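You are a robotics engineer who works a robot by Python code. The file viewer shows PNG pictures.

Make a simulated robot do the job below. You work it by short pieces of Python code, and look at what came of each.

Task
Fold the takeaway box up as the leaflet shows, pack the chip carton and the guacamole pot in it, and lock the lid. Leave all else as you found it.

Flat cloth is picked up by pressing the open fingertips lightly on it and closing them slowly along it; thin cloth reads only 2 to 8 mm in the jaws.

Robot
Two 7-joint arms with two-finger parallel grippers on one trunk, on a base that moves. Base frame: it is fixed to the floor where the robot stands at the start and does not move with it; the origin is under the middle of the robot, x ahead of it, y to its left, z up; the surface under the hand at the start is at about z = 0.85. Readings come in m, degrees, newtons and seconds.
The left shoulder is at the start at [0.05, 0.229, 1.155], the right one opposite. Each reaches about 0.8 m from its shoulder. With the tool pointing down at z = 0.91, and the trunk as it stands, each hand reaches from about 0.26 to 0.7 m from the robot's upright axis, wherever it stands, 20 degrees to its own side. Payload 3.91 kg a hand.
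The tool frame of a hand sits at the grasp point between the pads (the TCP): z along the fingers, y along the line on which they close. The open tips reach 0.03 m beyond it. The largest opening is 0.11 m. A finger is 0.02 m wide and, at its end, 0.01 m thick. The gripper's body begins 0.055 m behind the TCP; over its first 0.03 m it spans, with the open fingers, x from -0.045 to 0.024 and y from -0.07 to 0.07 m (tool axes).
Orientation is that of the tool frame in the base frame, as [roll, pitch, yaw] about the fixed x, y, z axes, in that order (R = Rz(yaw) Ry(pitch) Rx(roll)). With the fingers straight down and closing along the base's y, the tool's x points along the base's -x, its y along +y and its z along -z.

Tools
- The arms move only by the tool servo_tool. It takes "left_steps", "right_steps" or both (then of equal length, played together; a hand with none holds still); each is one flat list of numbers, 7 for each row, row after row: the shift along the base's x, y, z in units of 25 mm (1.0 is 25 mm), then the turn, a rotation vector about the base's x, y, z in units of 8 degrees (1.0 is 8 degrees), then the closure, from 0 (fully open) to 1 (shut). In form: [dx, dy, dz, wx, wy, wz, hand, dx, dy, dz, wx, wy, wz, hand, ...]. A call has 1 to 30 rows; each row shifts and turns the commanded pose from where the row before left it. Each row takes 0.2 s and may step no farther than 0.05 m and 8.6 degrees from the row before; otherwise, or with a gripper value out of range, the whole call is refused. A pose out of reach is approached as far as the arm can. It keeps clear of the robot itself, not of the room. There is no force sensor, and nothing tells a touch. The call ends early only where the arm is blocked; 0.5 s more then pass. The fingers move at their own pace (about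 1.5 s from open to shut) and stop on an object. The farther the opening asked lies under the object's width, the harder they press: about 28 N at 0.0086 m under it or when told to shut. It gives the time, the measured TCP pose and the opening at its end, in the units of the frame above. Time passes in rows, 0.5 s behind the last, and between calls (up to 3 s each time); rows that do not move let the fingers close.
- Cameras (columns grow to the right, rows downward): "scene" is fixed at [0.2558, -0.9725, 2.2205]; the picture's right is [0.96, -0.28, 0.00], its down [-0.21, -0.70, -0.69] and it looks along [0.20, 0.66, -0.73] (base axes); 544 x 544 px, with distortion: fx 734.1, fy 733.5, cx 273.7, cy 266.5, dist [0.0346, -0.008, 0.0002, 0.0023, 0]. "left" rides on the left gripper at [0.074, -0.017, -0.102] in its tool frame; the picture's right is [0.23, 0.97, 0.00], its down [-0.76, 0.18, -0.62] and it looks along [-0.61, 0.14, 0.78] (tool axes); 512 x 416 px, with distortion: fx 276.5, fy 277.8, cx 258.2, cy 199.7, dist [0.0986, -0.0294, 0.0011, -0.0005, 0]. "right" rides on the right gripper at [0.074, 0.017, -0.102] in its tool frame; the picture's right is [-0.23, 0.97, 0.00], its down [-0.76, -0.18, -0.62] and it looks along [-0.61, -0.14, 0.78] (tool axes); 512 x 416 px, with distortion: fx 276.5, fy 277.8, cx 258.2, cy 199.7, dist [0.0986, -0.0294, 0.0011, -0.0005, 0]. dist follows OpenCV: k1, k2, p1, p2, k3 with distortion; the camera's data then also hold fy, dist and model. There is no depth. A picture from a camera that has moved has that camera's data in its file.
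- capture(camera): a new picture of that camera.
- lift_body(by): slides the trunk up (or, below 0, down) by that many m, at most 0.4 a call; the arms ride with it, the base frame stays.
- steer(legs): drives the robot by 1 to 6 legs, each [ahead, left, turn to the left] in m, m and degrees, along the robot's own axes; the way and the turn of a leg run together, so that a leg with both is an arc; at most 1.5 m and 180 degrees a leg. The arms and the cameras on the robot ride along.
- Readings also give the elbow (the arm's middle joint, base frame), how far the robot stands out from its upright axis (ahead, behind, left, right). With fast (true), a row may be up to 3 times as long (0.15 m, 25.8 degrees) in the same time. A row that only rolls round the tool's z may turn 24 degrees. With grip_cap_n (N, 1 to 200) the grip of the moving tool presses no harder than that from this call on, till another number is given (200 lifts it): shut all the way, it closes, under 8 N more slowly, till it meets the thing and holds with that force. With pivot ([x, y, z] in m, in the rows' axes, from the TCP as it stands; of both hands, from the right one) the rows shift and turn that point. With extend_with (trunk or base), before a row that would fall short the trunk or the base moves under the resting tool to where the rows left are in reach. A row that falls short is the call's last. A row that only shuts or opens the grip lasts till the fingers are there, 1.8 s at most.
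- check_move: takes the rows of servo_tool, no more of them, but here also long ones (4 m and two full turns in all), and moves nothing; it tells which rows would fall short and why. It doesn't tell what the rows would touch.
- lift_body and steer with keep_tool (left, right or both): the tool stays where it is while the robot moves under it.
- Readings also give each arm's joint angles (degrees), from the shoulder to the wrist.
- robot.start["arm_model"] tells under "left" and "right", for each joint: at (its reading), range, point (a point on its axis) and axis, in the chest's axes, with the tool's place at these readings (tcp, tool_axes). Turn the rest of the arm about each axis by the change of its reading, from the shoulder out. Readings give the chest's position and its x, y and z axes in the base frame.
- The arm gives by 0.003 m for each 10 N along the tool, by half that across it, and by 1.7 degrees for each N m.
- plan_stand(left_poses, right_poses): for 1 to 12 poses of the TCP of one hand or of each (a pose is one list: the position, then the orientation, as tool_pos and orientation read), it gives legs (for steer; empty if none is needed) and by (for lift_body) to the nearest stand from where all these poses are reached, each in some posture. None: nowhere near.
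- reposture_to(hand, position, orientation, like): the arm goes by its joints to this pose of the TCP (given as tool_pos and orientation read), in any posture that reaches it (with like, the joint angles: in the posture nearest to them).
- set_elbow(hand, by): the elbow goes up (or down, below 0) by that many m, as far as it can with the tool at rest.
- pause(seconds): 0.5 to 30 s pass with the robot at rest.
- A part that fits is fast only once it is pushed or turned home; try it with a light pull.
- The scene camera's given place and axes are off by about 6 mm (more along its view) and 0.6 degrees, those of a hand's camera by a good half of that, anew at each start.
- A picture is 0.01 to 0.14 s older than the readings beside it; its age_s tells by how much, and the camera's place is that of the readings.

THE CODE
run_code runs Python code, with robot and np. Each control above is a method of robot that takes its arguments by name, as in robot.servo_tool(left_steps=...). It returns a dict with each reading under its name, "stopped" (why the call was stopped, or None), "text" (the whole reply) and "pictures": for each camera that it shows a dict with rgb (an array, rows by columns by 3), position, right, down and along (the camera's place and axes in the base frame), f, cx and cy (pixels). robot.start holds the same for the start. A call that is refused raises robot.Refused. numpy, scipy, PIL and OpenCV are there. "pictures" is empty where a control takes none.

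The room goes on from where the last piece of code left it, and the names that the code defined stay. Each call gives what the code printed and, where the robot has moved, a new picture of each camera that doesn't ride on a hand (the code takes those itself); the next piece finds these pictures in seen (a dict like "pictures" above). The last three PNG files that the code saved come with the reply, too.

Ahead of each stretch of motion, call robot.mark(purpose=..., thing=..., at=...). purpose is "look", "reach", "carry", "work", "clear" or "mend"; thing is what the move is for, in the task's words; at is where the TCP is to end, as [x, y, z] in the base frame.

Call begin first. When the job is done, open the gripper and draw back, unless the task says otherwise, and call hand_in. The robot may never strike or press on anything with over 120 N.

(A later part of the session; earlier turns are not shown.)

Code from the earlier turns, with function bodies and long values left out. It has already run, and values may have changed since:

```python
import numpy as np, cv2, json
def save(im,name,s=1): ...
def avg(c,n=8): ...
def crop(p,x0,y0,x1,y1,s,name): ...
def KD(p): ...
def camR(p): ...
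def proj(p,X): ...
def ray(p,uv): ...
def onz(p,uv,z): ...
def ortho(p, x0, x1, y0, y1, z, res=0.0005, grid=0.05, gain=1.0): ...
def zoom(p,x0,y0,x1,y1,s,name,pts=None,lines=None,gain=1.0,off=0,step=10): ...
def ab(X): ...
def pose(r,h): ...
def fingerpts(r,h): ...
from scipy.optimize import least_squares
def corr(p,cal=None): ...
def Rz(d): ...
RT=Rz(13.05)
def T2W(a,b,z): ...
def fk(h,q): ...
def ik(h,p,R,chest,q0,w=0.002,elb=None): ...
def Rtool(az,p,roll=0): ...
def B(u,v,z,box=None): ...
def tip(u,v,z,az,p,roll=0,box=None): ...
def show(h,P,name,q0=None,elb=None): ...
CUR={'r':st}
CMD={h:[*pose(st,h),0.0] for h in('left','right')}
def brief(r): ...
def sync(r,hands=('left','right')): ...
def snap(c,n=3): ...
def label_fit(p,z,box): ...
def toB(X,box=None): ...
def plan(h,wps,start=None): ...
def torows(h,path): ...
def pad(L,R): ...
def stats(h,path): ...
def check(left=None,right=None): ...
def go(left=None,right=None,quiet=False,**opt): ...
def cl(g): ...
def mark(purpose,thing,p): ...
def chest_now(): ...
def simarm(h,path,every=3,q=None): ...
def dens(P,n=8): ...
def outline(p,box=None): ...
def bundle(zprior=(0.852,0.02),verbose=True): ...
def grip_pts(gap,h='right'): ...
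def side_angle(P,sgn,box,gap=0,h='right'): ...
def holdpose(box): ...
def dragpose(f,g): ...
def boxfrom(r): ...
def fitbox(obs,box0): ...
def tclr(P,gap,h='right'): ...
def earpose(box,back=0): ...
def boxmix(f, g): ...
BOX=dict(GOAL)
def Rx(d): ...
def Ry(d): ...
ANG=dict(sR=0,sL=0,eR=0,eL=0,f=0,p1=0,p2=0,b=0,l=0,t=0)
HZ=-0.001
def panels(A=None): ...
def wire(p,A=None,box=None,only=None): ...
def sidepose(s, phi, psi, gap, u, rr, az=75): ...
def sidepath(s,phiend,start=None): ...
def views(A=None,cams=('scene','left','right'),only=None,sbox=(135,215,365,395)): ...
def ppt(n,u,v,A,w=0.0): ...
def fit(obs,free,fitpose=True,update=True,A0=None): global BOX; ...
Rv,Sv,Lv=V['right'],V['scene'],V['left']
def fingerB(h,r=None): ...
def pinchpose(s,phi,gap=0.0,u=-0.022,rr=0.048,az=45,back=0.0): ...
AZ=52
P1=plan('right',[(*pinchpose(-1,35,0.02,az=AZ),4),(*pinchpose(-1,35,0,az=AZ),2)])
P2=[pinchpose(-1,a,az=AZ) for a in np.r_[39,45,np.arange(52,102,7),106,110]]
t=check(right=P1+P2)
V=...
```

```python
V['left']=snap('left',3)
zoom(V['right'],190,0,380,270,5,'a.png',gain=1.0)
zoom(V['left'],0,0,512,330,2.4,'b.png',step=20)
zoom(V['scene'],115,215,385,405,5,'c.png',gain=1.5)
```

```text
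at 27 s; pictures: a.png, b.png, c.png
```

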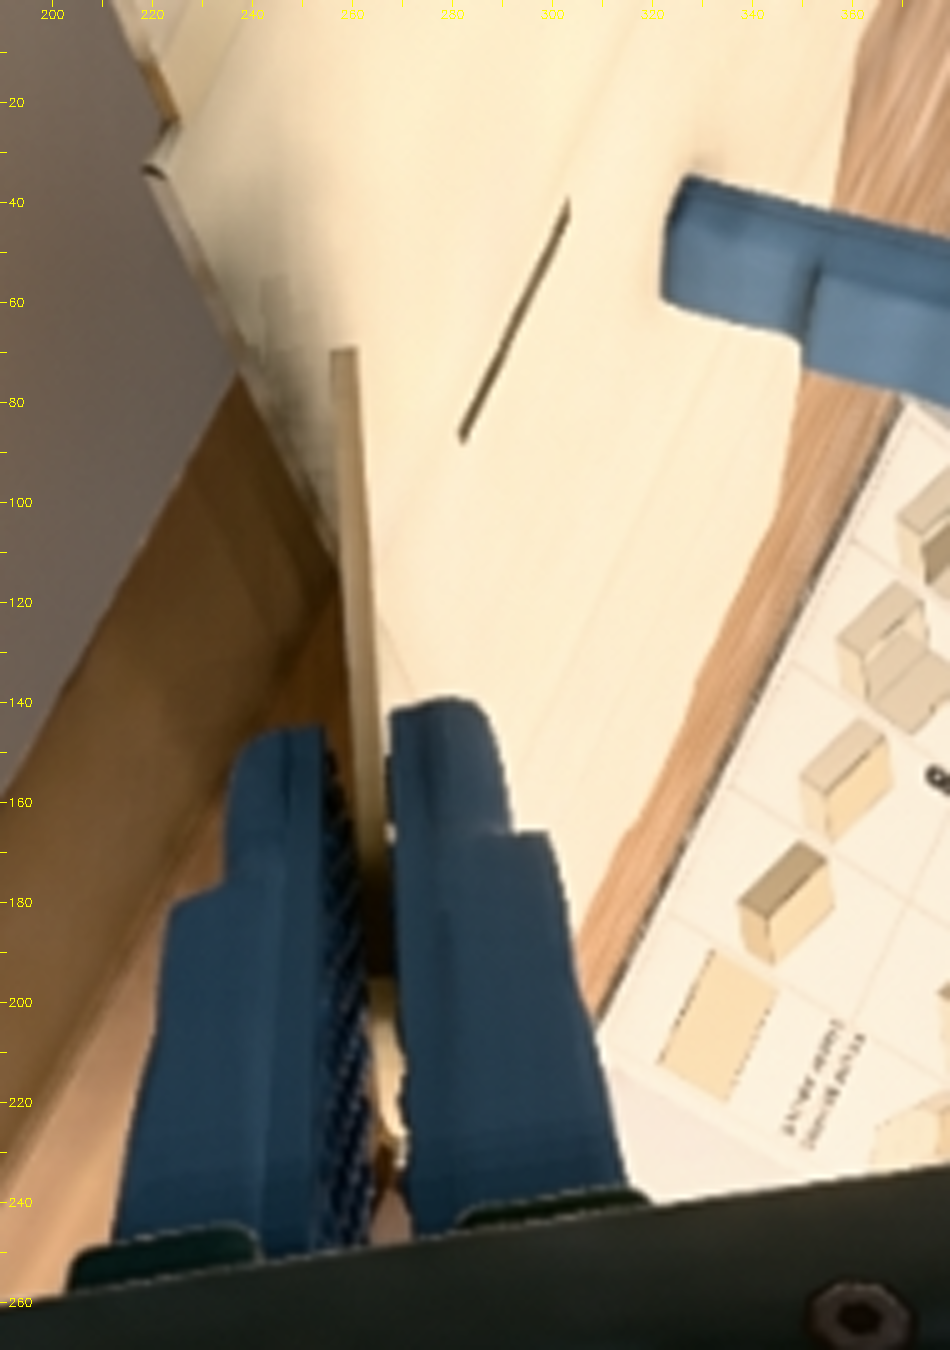

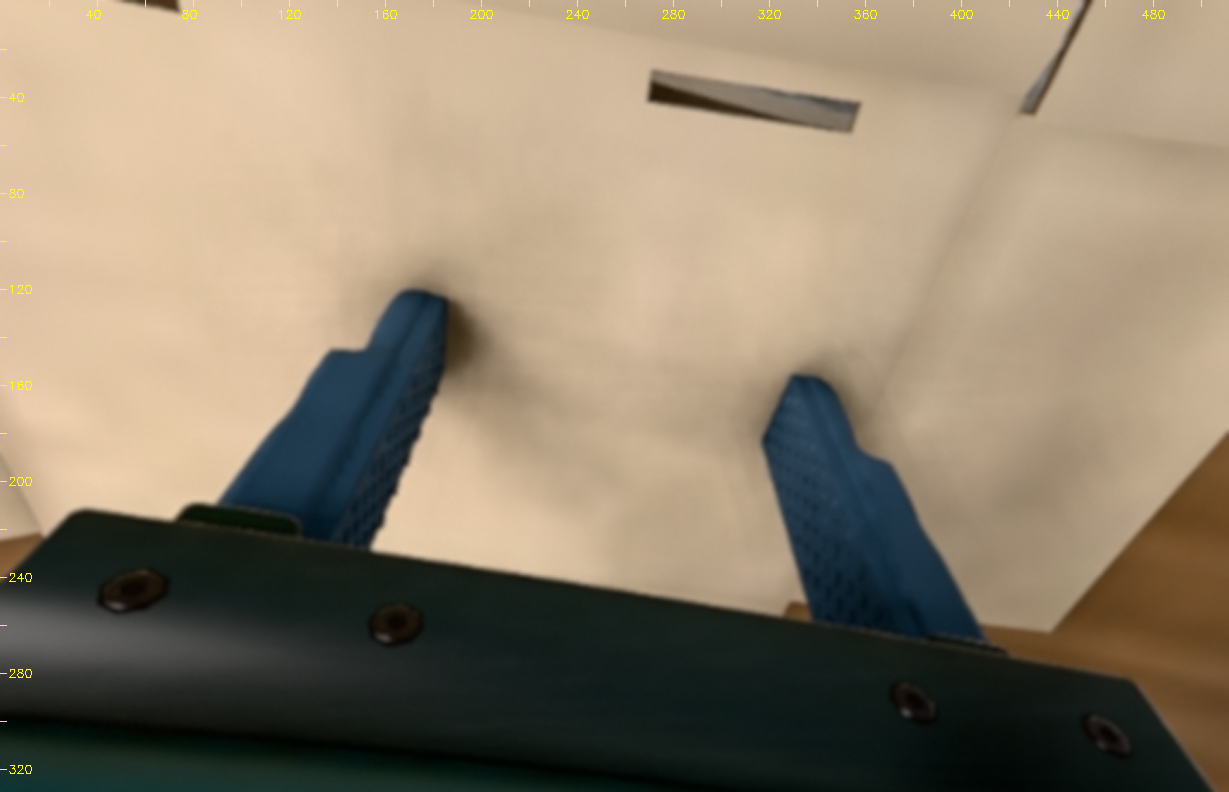

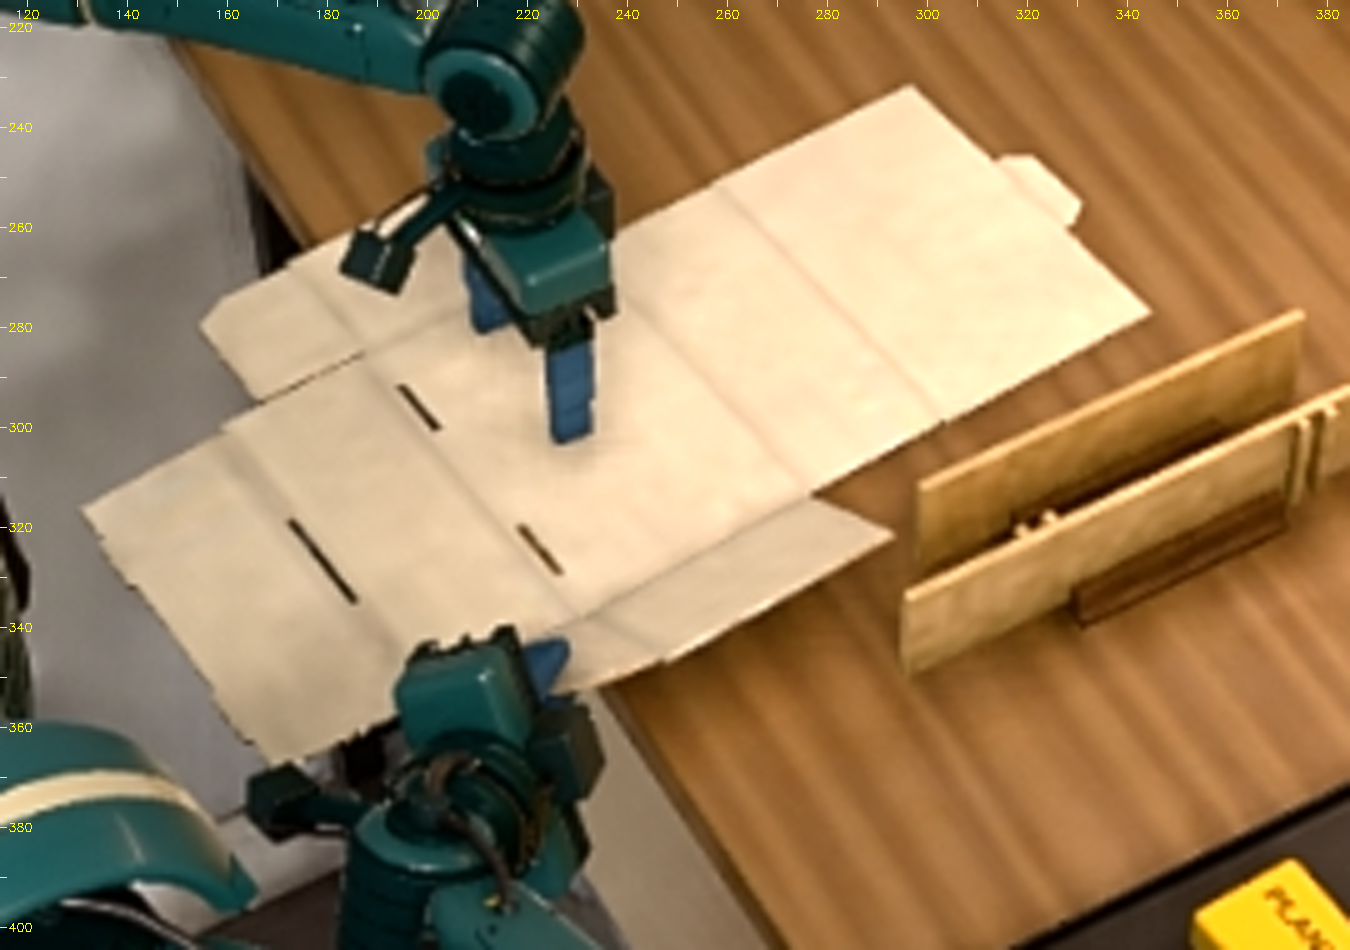

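```python
Rv,Sv,Lv=V['right'],V['scene'],V['left']
fit([(Rv,'base',.0073,-.0562,.001,(292.5,63.5)),(Rv,'f',-.078,-.103,0,(220,33.5)),(Rv,'eR',-.057,-.104,0,(258.3,69.3)),
(Sv,'sR',.131,-.181,0,(293.7,321.8)),(Sv,'sR',.003,-.181,0,(247.5,347.3)),(Sv,'l',.345,-.103,0,(345,277)),(Sv,'l',.345,.103,0,(296.8,231.3)),(Sv,'base',.0073,-.0562,.001,(222.6,324.4)),(Sv,'base',.0073,.0562,.001,(198.3,296)),(Sv,'i',-.161,.097,0,(130.5,316.6)),(Lv,'base',.0073,.0562,.001,(313,41.6))],['sR','eR','f','p1'],A0=dict(sR=28,eR=10))
print(fingerB('right').round(4)); print([ppt('eR',u,v,{}).round(4) for u,v in[(-.057,-.166),(-.038,-.177),(.003,-.177)]])
zoom(Rv,190,0,380,270,5,'a.png',gain=1.0,lines=wire(Rv))
zoom(Sv,115,215,385,405,5,'c.png',gain=1.5,lines=wire(Sv))
```

```text
resid [-1.2  0.1 -0.2  0.7 -0.1 -1.7 -0.   0.3  0.7  0.2  0.1 -0.5 -0.2 -0.3  0.4  0.1  0.2 -0.2 -0.3  0.1 -0.1  0.2]
box T [0.4714 0.0797 0.8525] yaw 5.5 {'sR': 28.2, 'eR': 11.5, 'f': 1.0, 'p1': -3.7}
[[-0.0285 -0.1417  0.0266]
 [-0.0289 -0.1474  0.0184]
 [-0.0435 -0.1305  0.0197]
 [-0.0439 -0.1362  0.0115]
 [-0.0282 -0.1386  0.031 ]
 [-0.0277 -0.1329  0.0392]
 [-0.0432 -0.1274  0.0241]
 [-0.0427 -0.1217  0.0323]]
[array([-0.0558, -0.1528,  0.0398]), array([-0.0372, -0.1642,  0.0416]), array([ 0.003 , -0.1681,  0.0344])]
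at 27 s; pictures: a.png, c.png
```

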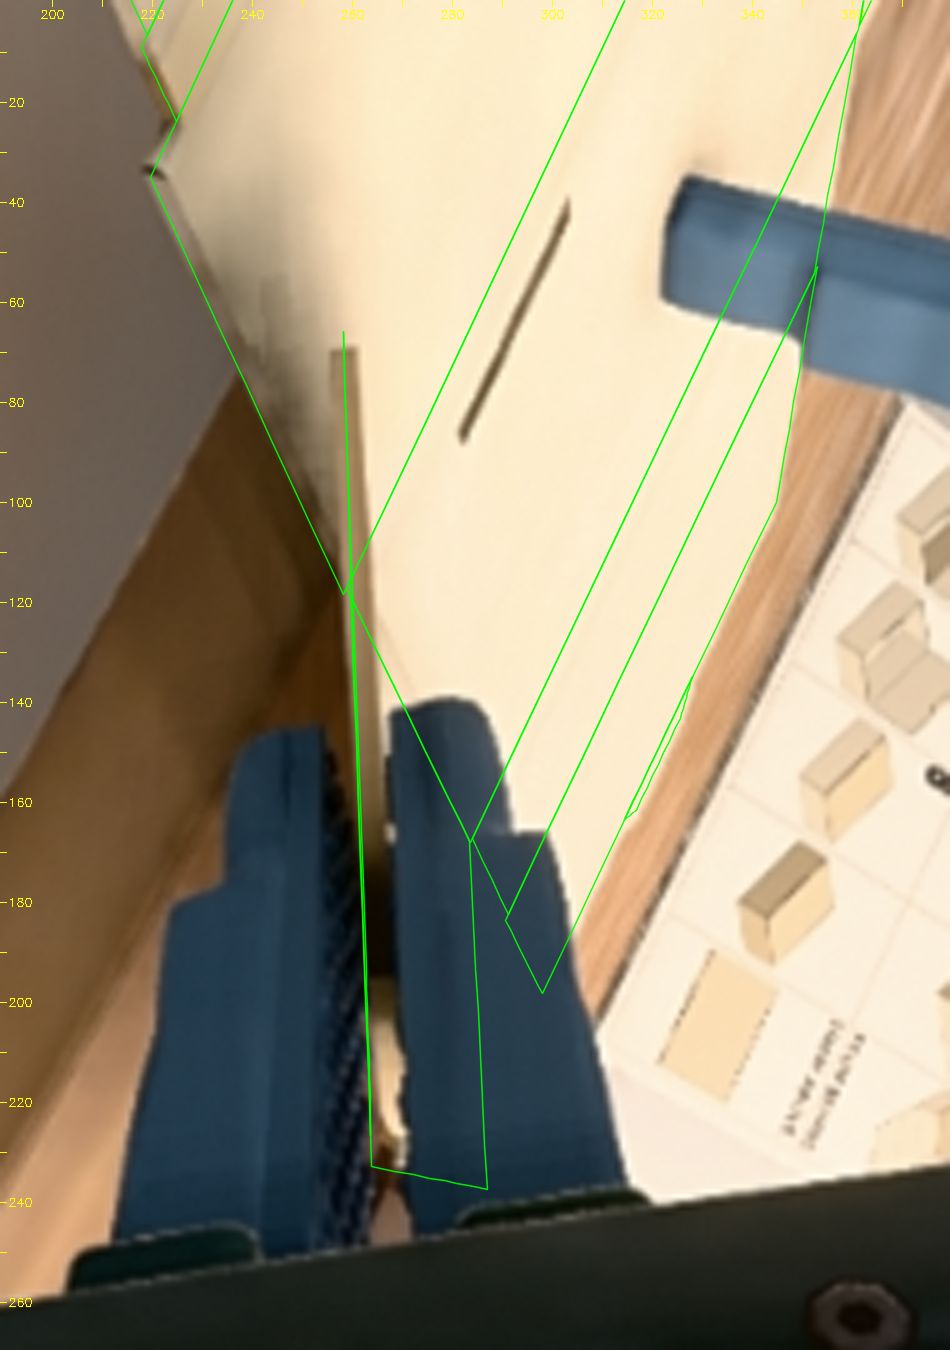

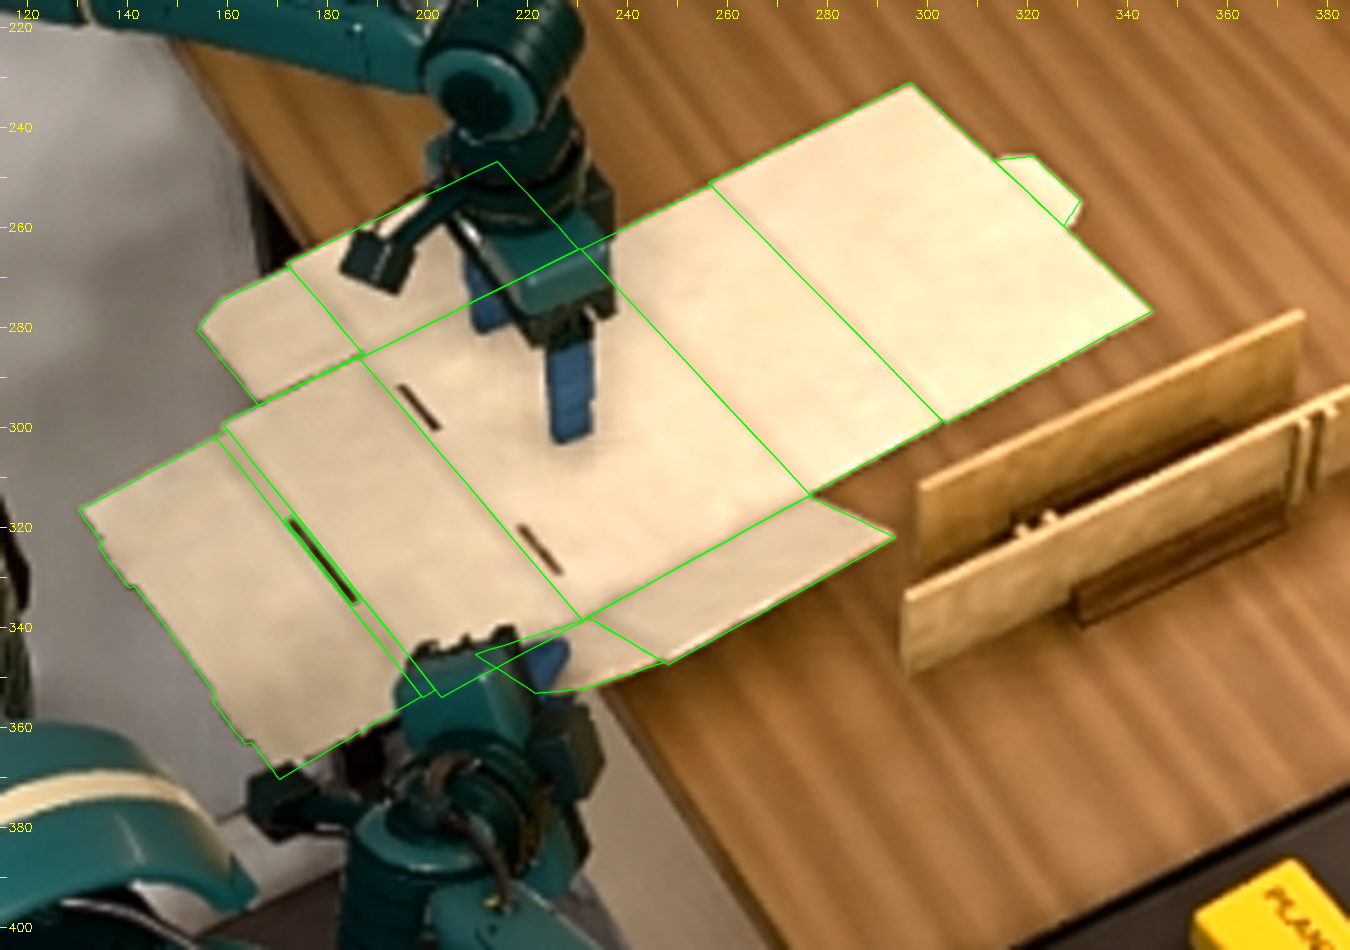

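```python
def about(P,pt,Rl):
    """turn pose P by Rl (box axes) about box point pt"""
    Rb=Rz(BOX['yaw']); Rw=Rb@Rl@Rb.T; c=B(*pt); return c+Rw@(P[0]-c),Rw@P[1],P[2]
p,R,c=CMD['left']; p=p.copy(); p[2]=0.8825-0.008
G=tuple(CMD['right'])
PR=[G,G]+[about(G,(0,-.102,HZ),Rx(-(a-28))) for a in (31,36,43,50,57,64,71,78,85,92,98,103,106)]
PL=plan('left',[(p,R,c,2)])
t=check(PL,PR)
if 'every row' in t:
    mark('work','takeaway box: right side wall',PR[-1][0])
    r=go(PL,PR[:8])
    V=views(dict(sR=64),('scene','right'),only=('sR','eR','base','l'))
```

```text
left (15, np.float64(0.0026), np.float64(0.0))
right (15, np.float64(0.0079), np.float64(7.0))
every row is in reach
left [0.4875 0.2407 0.8821] dev mm [ 2.3 -0.1  7.6] deg [ 0.2 -0.4  0.1] gap 0.0751 q [72.2, 32.4, -80.0, 90.9, 74.8, -90.1, 50.1] elbowT [0.319 0.346 1.077]
right [0.4261 0.0525 0.9144] dev mm [ 0.1 -1.4  0.1] deg [-0.1  0.  -0.3] gap 0.0051 q [84.1, 22.8, -109.7, 133.1, 27.0, -86.2, 131.2] elbowT [ 0.437 -0.357  1.118]
t 29.3 chest [0.0737, -0.0571, 1.1551] [0.0729, -0.058, 20.0]
at 29 s; pictures: scene, v_s.png, v_r.png
```

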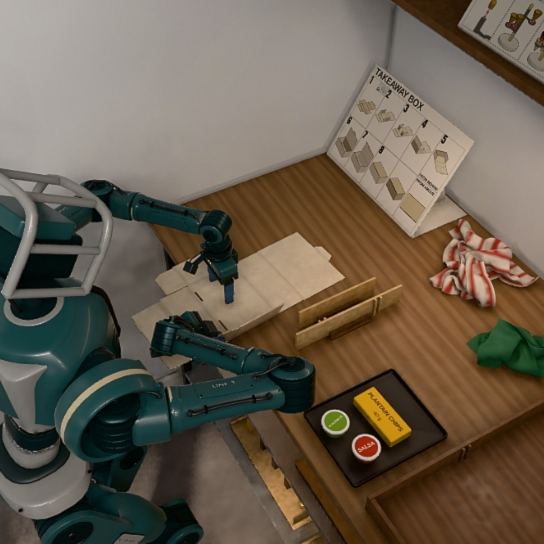

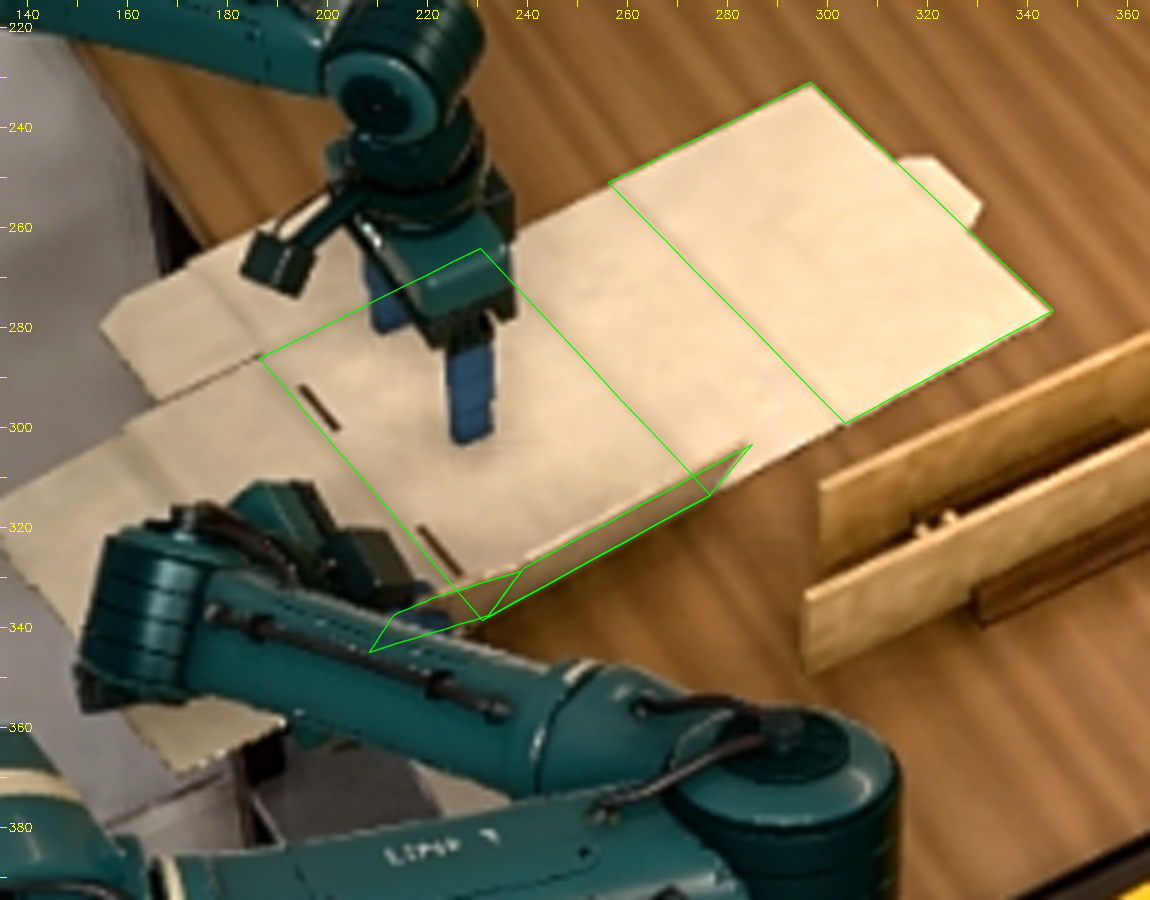

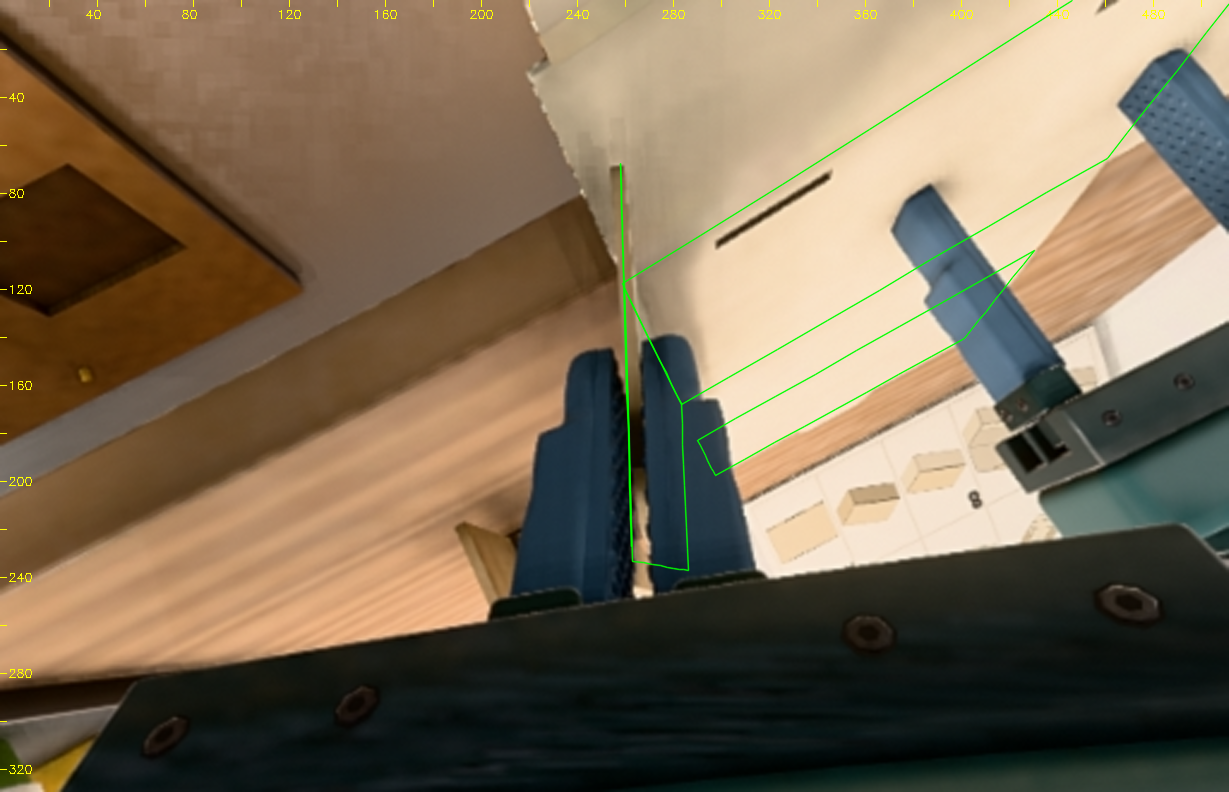

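```python
PR=[about(G,(0,-.102,HZ),Rx(-(a-28))) for a in (69,76,83,90,97,103,107,108)]
e_=PR[-1]; PR+=[(e_[0],e_[1],cl(0.06))]
t=check(right=PR)
if 'every row' in t:
    r=go(right=PR)
    V=views(dict(sR=90),('scene','right','left'),only=('sR','eR','base','l'))
```

```text
right (9, np.float64(0.0079), np.float64(7.0))
every row is in reach
left [0.4875 0.2407 0.8821] dev mm [ 2.3 -0.1  7.6] deg [ 0.1 -0.4 -0. ] gap 0.0751 q [72.6, 32.5, -80.8, 90.8, 75.2, -89.6, 50.2] elbowT [0.32  0.344 1.077]
right [0.4112 0.0993 0.9076] dev mm [ 0.5 -0.4 -0.6] deg [-0.2  0.   0.2] gap 0.0602 q [93.6, -11.1, -115.2, 105.5, 60.5, -105.1, 113.5] elbowT [ 0.426 -0.179  1.165]
t 32.6 chest [0.0736, -0.057, 1.1555] [0.0729, -0.058, 20.0]
at 33 s; pictures: scene, v_s.png, v_r.png, v_l.png
```

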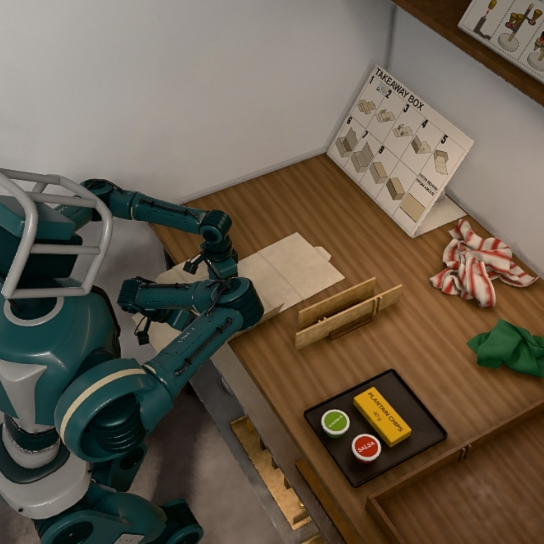

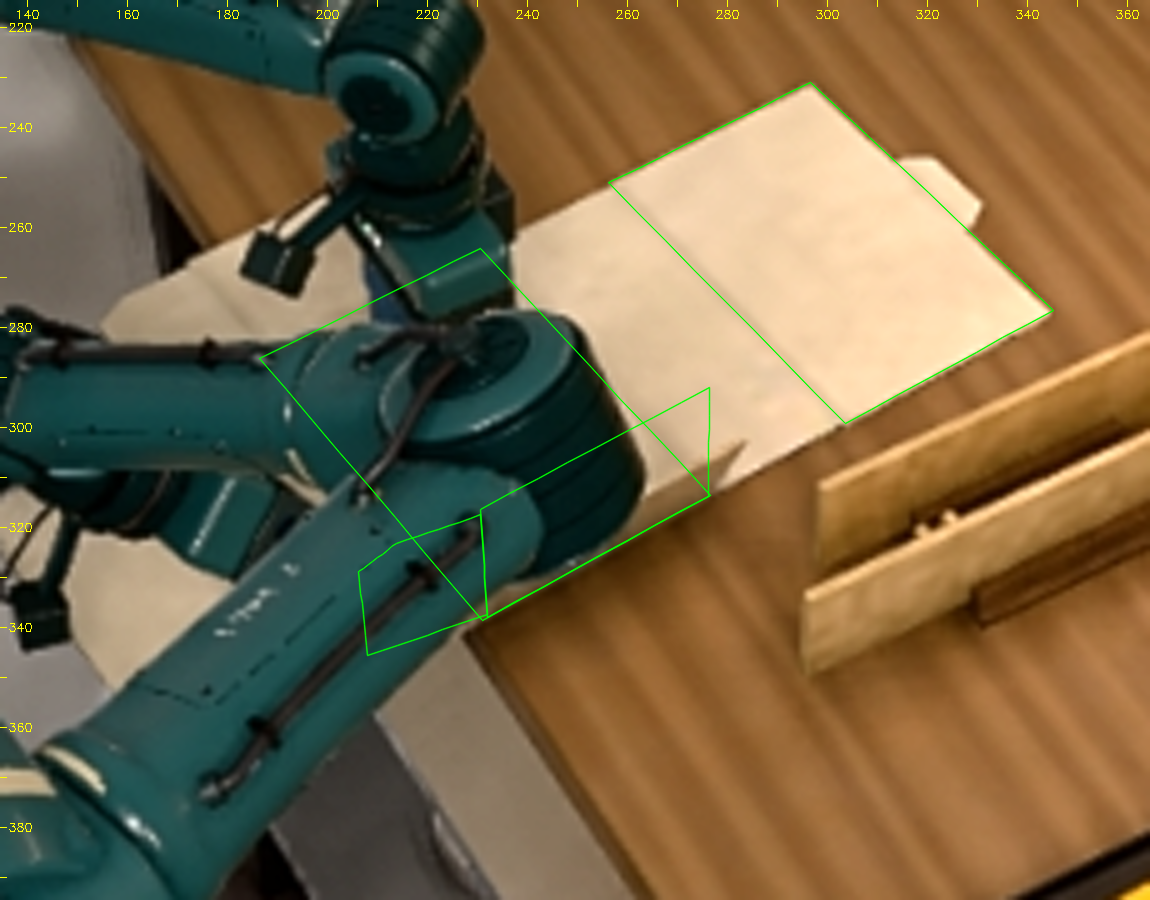

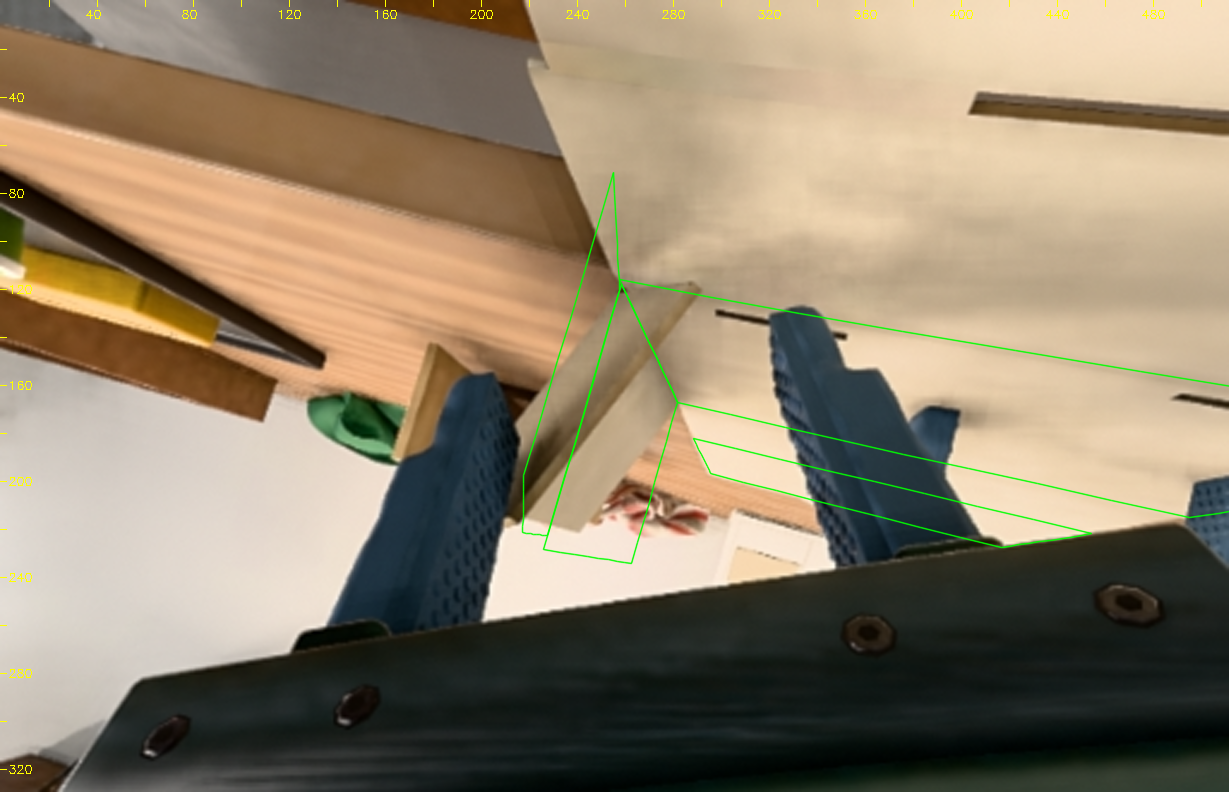

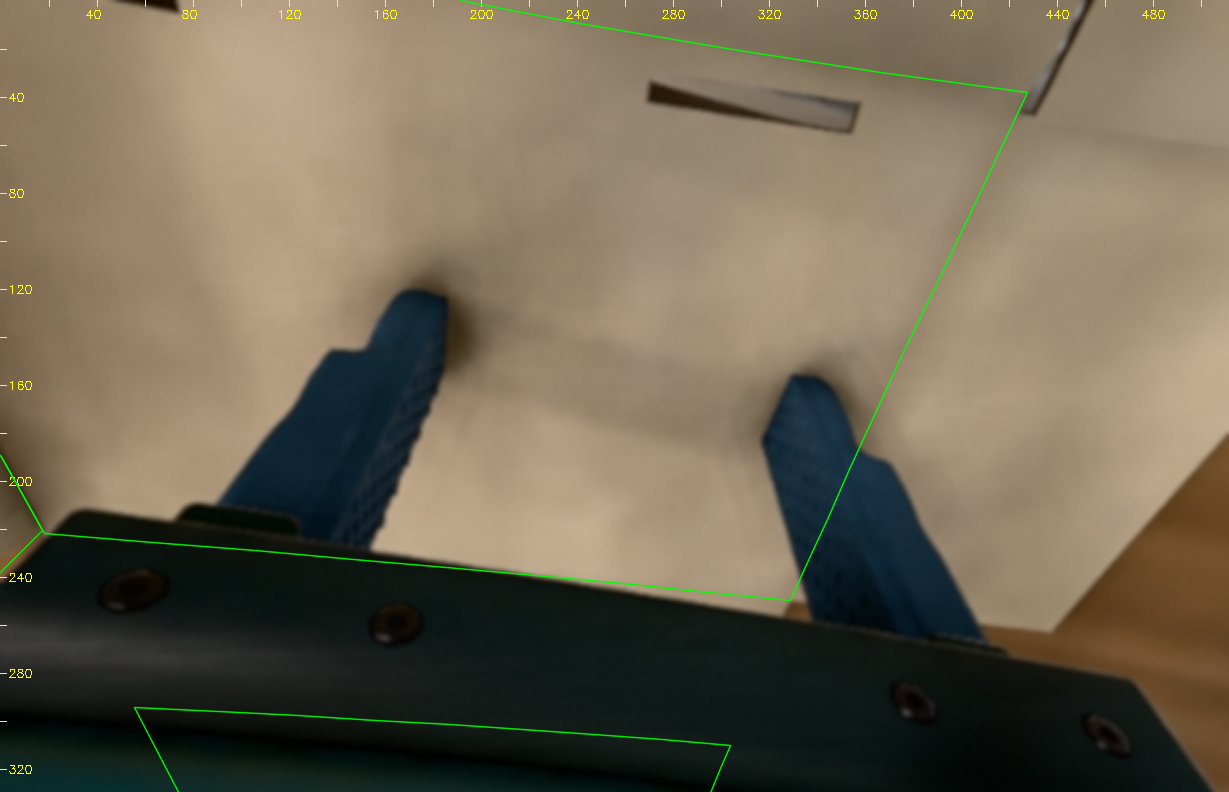

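```python
Rv,Sv,Lv=V['right'],V['scene'],V['left']
zoom(Rv,170,90,330,250,7,'a.png')
fit([(Rv,'eR',-.057,-.104,0,(290,119.5)),(Rv,'sR',.131,-.181,0,(240.5,221)),(Sv,'sR',.131,-.181,0,(283.7,302.5))],['sR','eR'],fitpose=False,A0=dict(sR=68,eR=25))
zoom(Rv,170,90,330,250,7,'b.png',lines=wire(Rv,only=('sR','eR')))
def panel_frame(n,A=None):
    A=A or {}; o=ppt(n,0,0,A); return o,np.c_[ppt(n,1,0,A)-o,ppt(n,0,1,A)-o,ppt(n,0,0,A,1)-o]
def clearance(h,P,gap,names,A=None,parts='F'):
    F,Bd=grip_pts(gap,h); Q=F if parts=='F' else Bd; X=toB(P[0]+Q@P[1].T); out={}
    flat=panels({k:0 for k in ANG})
    for n in names:
        o,M=panel_frame(n,A); Y=(X-o)@M; poly=(flat[n][:-1,:2]*1000).astype(np.float32)
        d2=np.array([max(0,-cv2.pointPolygonTest(poly,(float(a*1000),float(b*1000)),True)) for a,b in Y[:,:2]])/1000
        d=np.hypot(d2,Y[:,2]); i=d.argmin(); out[n]=(round(float(d[i]),4),Y[i].round(3).tolist())
    return out
print(clearance('right',pose(CUR['r'],'right'),0.0602,['sR','eR']))
```

```text
resid [ 0.5 -0.5 -1.   0.   0.5 -0.3]
box T [0.4714 0.0797 0.8525] yaw 5.5 {'sR': 66.5, 'eR': 37.3}
{'sR': (0.0348, [-0.03, -0.161, 0.012]), 'eR': (0.0033, [-0.057, -0.166, -0.003])}
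at 33 s; pictures: a.png, b.png
```

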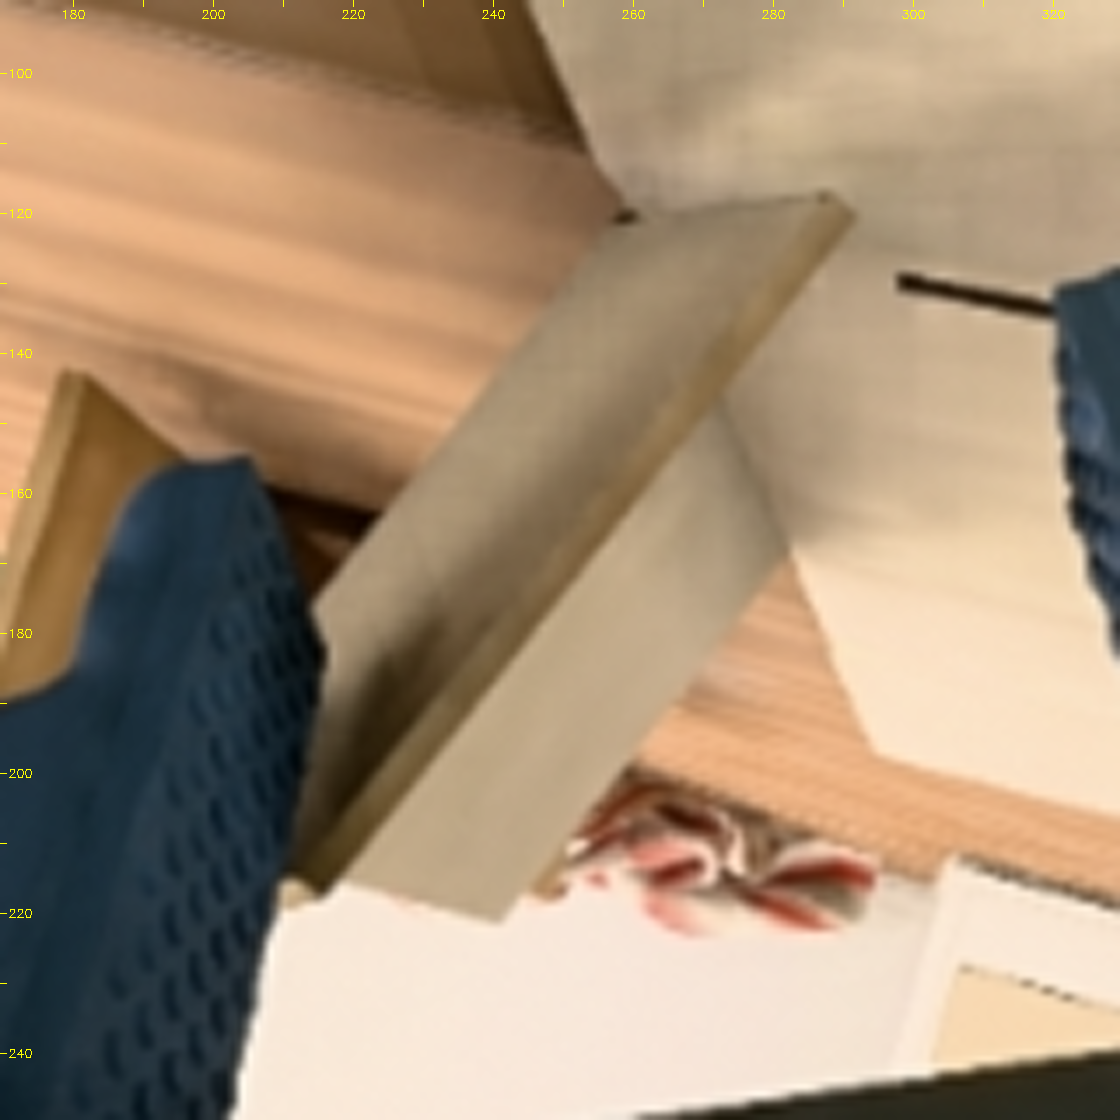

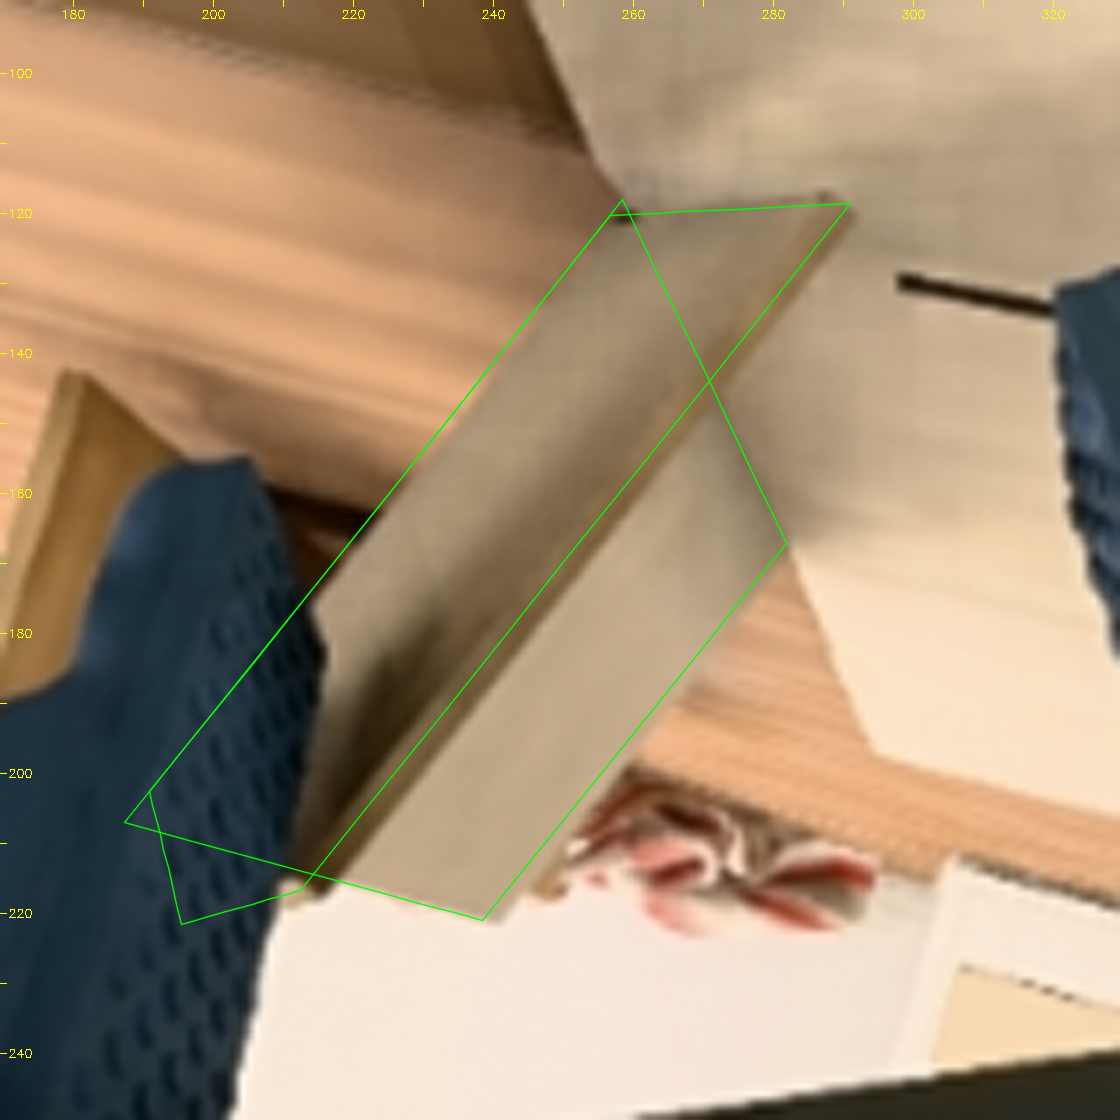

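```python
def touch(n,u,v,A,Rl,h,gap=0.0,side=-1,clr=0.0,off=(0,0,0)):
    """TCP pose with box-axes orientation Rl whose fingers just touch panel n's outer (side=-1) or inner face; tip centre (+off) over flat point (u,v)"""
    o,M=panel_frame(n,A); F,_=grip_pts(gap,h); c=o+M@np.array([u,v,0]); p=c-Rl@(np.array([0,0,.03])+off)
    flat=panels({k:0 for k in ANG})[n][:-1,:2]; lo,hi=flat.min(0),flat.max(0)
    Y=(p+F@Rl.T-o)@M; m=(Y[:,0]>lo[0])&(Y[:,0]<hi[0])&(Y[:,1]>lo[1])&(Y[:,1]<hi[1])
    if off[1]!=0: m&=(F[:,1]*off[1]>0)
    d=(side*Y[m,2]).min(); p=p+side*M[:,2]*(0.0011+clr-d)
    return B(*p),Rz(BOX['yaw'])@Rl,cl(gap)
def stickR(s,psi,az): return Rx(s*psi)@Rtool(-s*az,0,-s*90)
p,R,c=CMD['right']
w1=(p-0.04*R[:,2]+Rz(BOX['yaw'])@np.array([0,-0.012,0.0]),Rz(BOX['yaw'])@stickR(-1,98,52),c)
Rl=stickR(-1,65,56); w2=(B(*(np.array([-0.055,-0.165,0.075])-0.03*Rl[:,2])),Rz(BOX['yaw'])@Rl,cl(0.02))
w3=touch('sR',0.035,-0.102-0.06,dict(sR=52),stickR(-1,40,62),'right',clr=0.012)
PR=plan('right',[(*w1,3),(*w2,5),(*w3,5)])
for P in PR: print(toB(P[0]+0.03*P[1][:,2]).round(3),clearance('right',P,0.11*(1-P[2]),['sR','eR'],dict(sR=55,eR=12)),tclr(P,0.11*(1-P[2])))
check(right=PR); simarm('right',PR)
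```

```text
[[-0.045 -0.077  0.042]] {'sR': (0.05, [-0.038, -0.16, 0.028]), 'eR': (0.0053, [-0.056, -0.152, 0.005])} [0.0513, 0.1269]
[[-0.057 -0.073  0.052]] {'sR': (0.0621, [-0.05, -0.163, 0.033]), 'eR': (0.0144, [-0.065, -0.157, 0.012])} [0.0701, 0.1496]
[[-0.064 -0.072  0.059]] {'sR': (0.0682, [-0.056, -0.165, 0.034]), 'eR': (0.0195, [-0.069, -0.161, 0.016])} [0.0834, 0.1666]
[[-0.066 -0.082  0.063]] {'sR': (0.0659, [-0.057, -0.17, 0.026]), 'eR': (0.0135, [-0.065, -0.168, 0.011])} [0.0873, 0.1711]
[[-0.067 -0.105  0.067]] {'sR': (0.0626, [-0.059, -0.181, 0.011]), 'eR': (0.0117, [-0.065, -0.174, 0.003])} [0.0869, 0.1662]
[[-0.067 -0.132  0.071]] {'sR': (0.0621, [-0.058, -0.19, 0.002]), 'eR': (0.0241, [-0.057, -0.19, -0.011])} [0.0858, 0.159]
[[-0.063 -0.155  0.073]] {'sR': (0.0612, [-0.055, -0.195, 0.015]), 'eR': (0.0228, [-0.069, -0.185, 0.002])} [0.0839, 0.1492]
[[-0.055 -0.165  0.075]] {'sR': (0.0549, [-0.047, -0.204, 0.003]), 'eR': (0.0258, [-0.064, -0.191, -0.004])} [0.08, 0.1371]
[[-0.04  -0.165  0.071]] {'sR': (0.0402, [-0.031, -0.202, 0.002]), 'eR': (0.0177, [-0.048, -0.191, -0.005])} [0.0692, 0.1172]
[[-0.018 -0.163  0.061]] {'sR': (0.0182, [-0.01, -0.194, -0.0]), 'eR': (0.0091, [-0.026, -0.184, -0.006])} [0.0524, 0.0889]
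[[ 0.005 -0.161  0.049]] {'sR': (0.0075, [0.005, -0.178, -0.008]), 'eR': (0.0076, [0.002, -0.176, -0.008])} [0.0391, 0.0595]
[[ 0.024 -0.159  0.038]] {'sR': (0.0127, [0.015, -0.164, -0.013]), 'eR': (0.0162, [0.012, -0.174, -0.013])} [0.029, 0.0354]
[[ 0.035 -0.157  0.032]] {'sR': (0.0161, [0.026, -0.159, -0.016]), 'eR': (0.0204, [0.016, -0.184, -0.014])} [0.0236, 0.022]
right (13, np.float64(0.0301), np.float64(7.08))
right hand would fall short: row 8 (row 8: joint 4 at its end (1 is at the shoulder); short by 0.008 m and 3.0 degrees; another posture of the arm reaches the last pose; with extend_with the robot looks for a place from which the rows are in reach)
2 [  94.   -2. -107.  119.   58. -100.  122.] err 0.000 0.0 elb [ 0.439 -0.224  1.173] wr [0.278 0.013 1.083]
5 [  94.   23. -107.  139.   43.  -87.  127.] err 0.000 0.0 elb [ 0.439 -0.362  1.168] wr [ 0.293 -0.109  1.098]
8 [  90.   49. -109.  142.   32.  -60.  122.] err 0.000 0.0 elb [ 0.381 -0.485  1.148] wr [ 0.338 -0.194  1.083]
11 [  81.   54. -109.  125.   28.  -28.  120.] err 0.000 0.0 elb [ 0.36  -0.505  1.119] wr [ 0.419 -0.227  1.021]
12 [  80.   53. -109.  121.   28.  -22.  120.] err 0.000 0.0 elb [ 0.361 -0.504  1.114] wr [ 0.433 -0.232  1.009]
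at 33 s; pictures: scene
```

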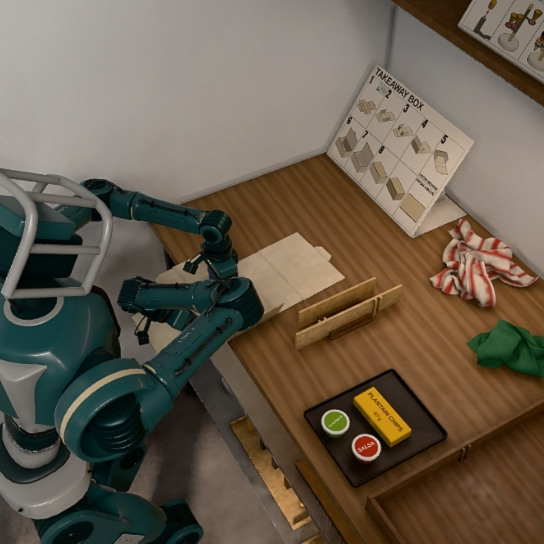

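```python
w1=(p-0.04*R[:,2]+Rz(BOX['yaw'])@np.array([0,-0.014,0.002]),Rz(BOX['yaw'])@stickR(-1,98,57),c)
Rl=stickR(-1,66,72); w2=(B(*(np.array([-0.045,-0.178,0.078])-0.03*Rl[:,2])),Rz(BOX['yaw'])@Rl,cl(0.025))
PR=plan('right',[(*w1,3),(*w2,6)])
for P in PR[1::2]: print(toB(P[0]+0.03*P[1][:,2]).round(3),clearance('right',P,0.11*(1-P[2]),['sR','eR'],dict(sR=55,eR=12)))
t=check(right=PR)
if 'every row' in t:
    mark('work','takeaway box: right side wall',w3[0])
    r=go(right=PR)
    V=views(dict(sR=55,eR=12),('scene','right'),only=('sR','eR','base','l'))
```

```text
[[-0.058 -0.075  0.052]] {'sR': (0.062, [-0.05, -0.164, 0.031]), 'eR': (0.0142, [-0.066, -0.158, 0.011])}
[[-0.066 -0.082  0.063]] {'sR': (0.0655, [-0.057, -0.171, 0.025]), 'eR': (0.0132, [-0.065, -0.169, 0.01])}
[[-0.058 -0.124  0.071]] {'sR': (0.052, [-0.049, -0.187, 0.001]), 'eR': (0.014, [-0.049, -0.186, -0.006])}
[[-0.048 -0.167  0.076]] {'sR': (0.0468, [-0.038, -0.202, 0.006]), 'eR': (0.0231, [-0.045, -0.198, 0.005])}
right (9, np.float64(0.0276), np.float64(7.23))
every row is in reach
left [0.4874 0.2407 0.8821] dev mm [ 2.2 -0.1  7.6] deg [ 0.2 -0.4 -0. ] gap 0.0751 q [73.0, 32.5, -80.6, 91.1, 75.5, -90.0, 50.2] elbowT [0.324 0.344 1.078]
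right [ 0.4516 -0.014   0.9572] dev mm [ 1.5 -1.1  0.6] deg [ 0.4 -0.1  0.4] gap 0.0254 q [90.4, 51.2, -97.8, 135.3, 66.0, -60.4, 95.3] elbowT [ 0.373 -0.493  1.151]
t 34.8 chest [0.0725, -0.057, 1.1536] [0.0729, -0.0579, 20.0]
at 35 s; pictures: scene, v_s.png, v_r.png
```

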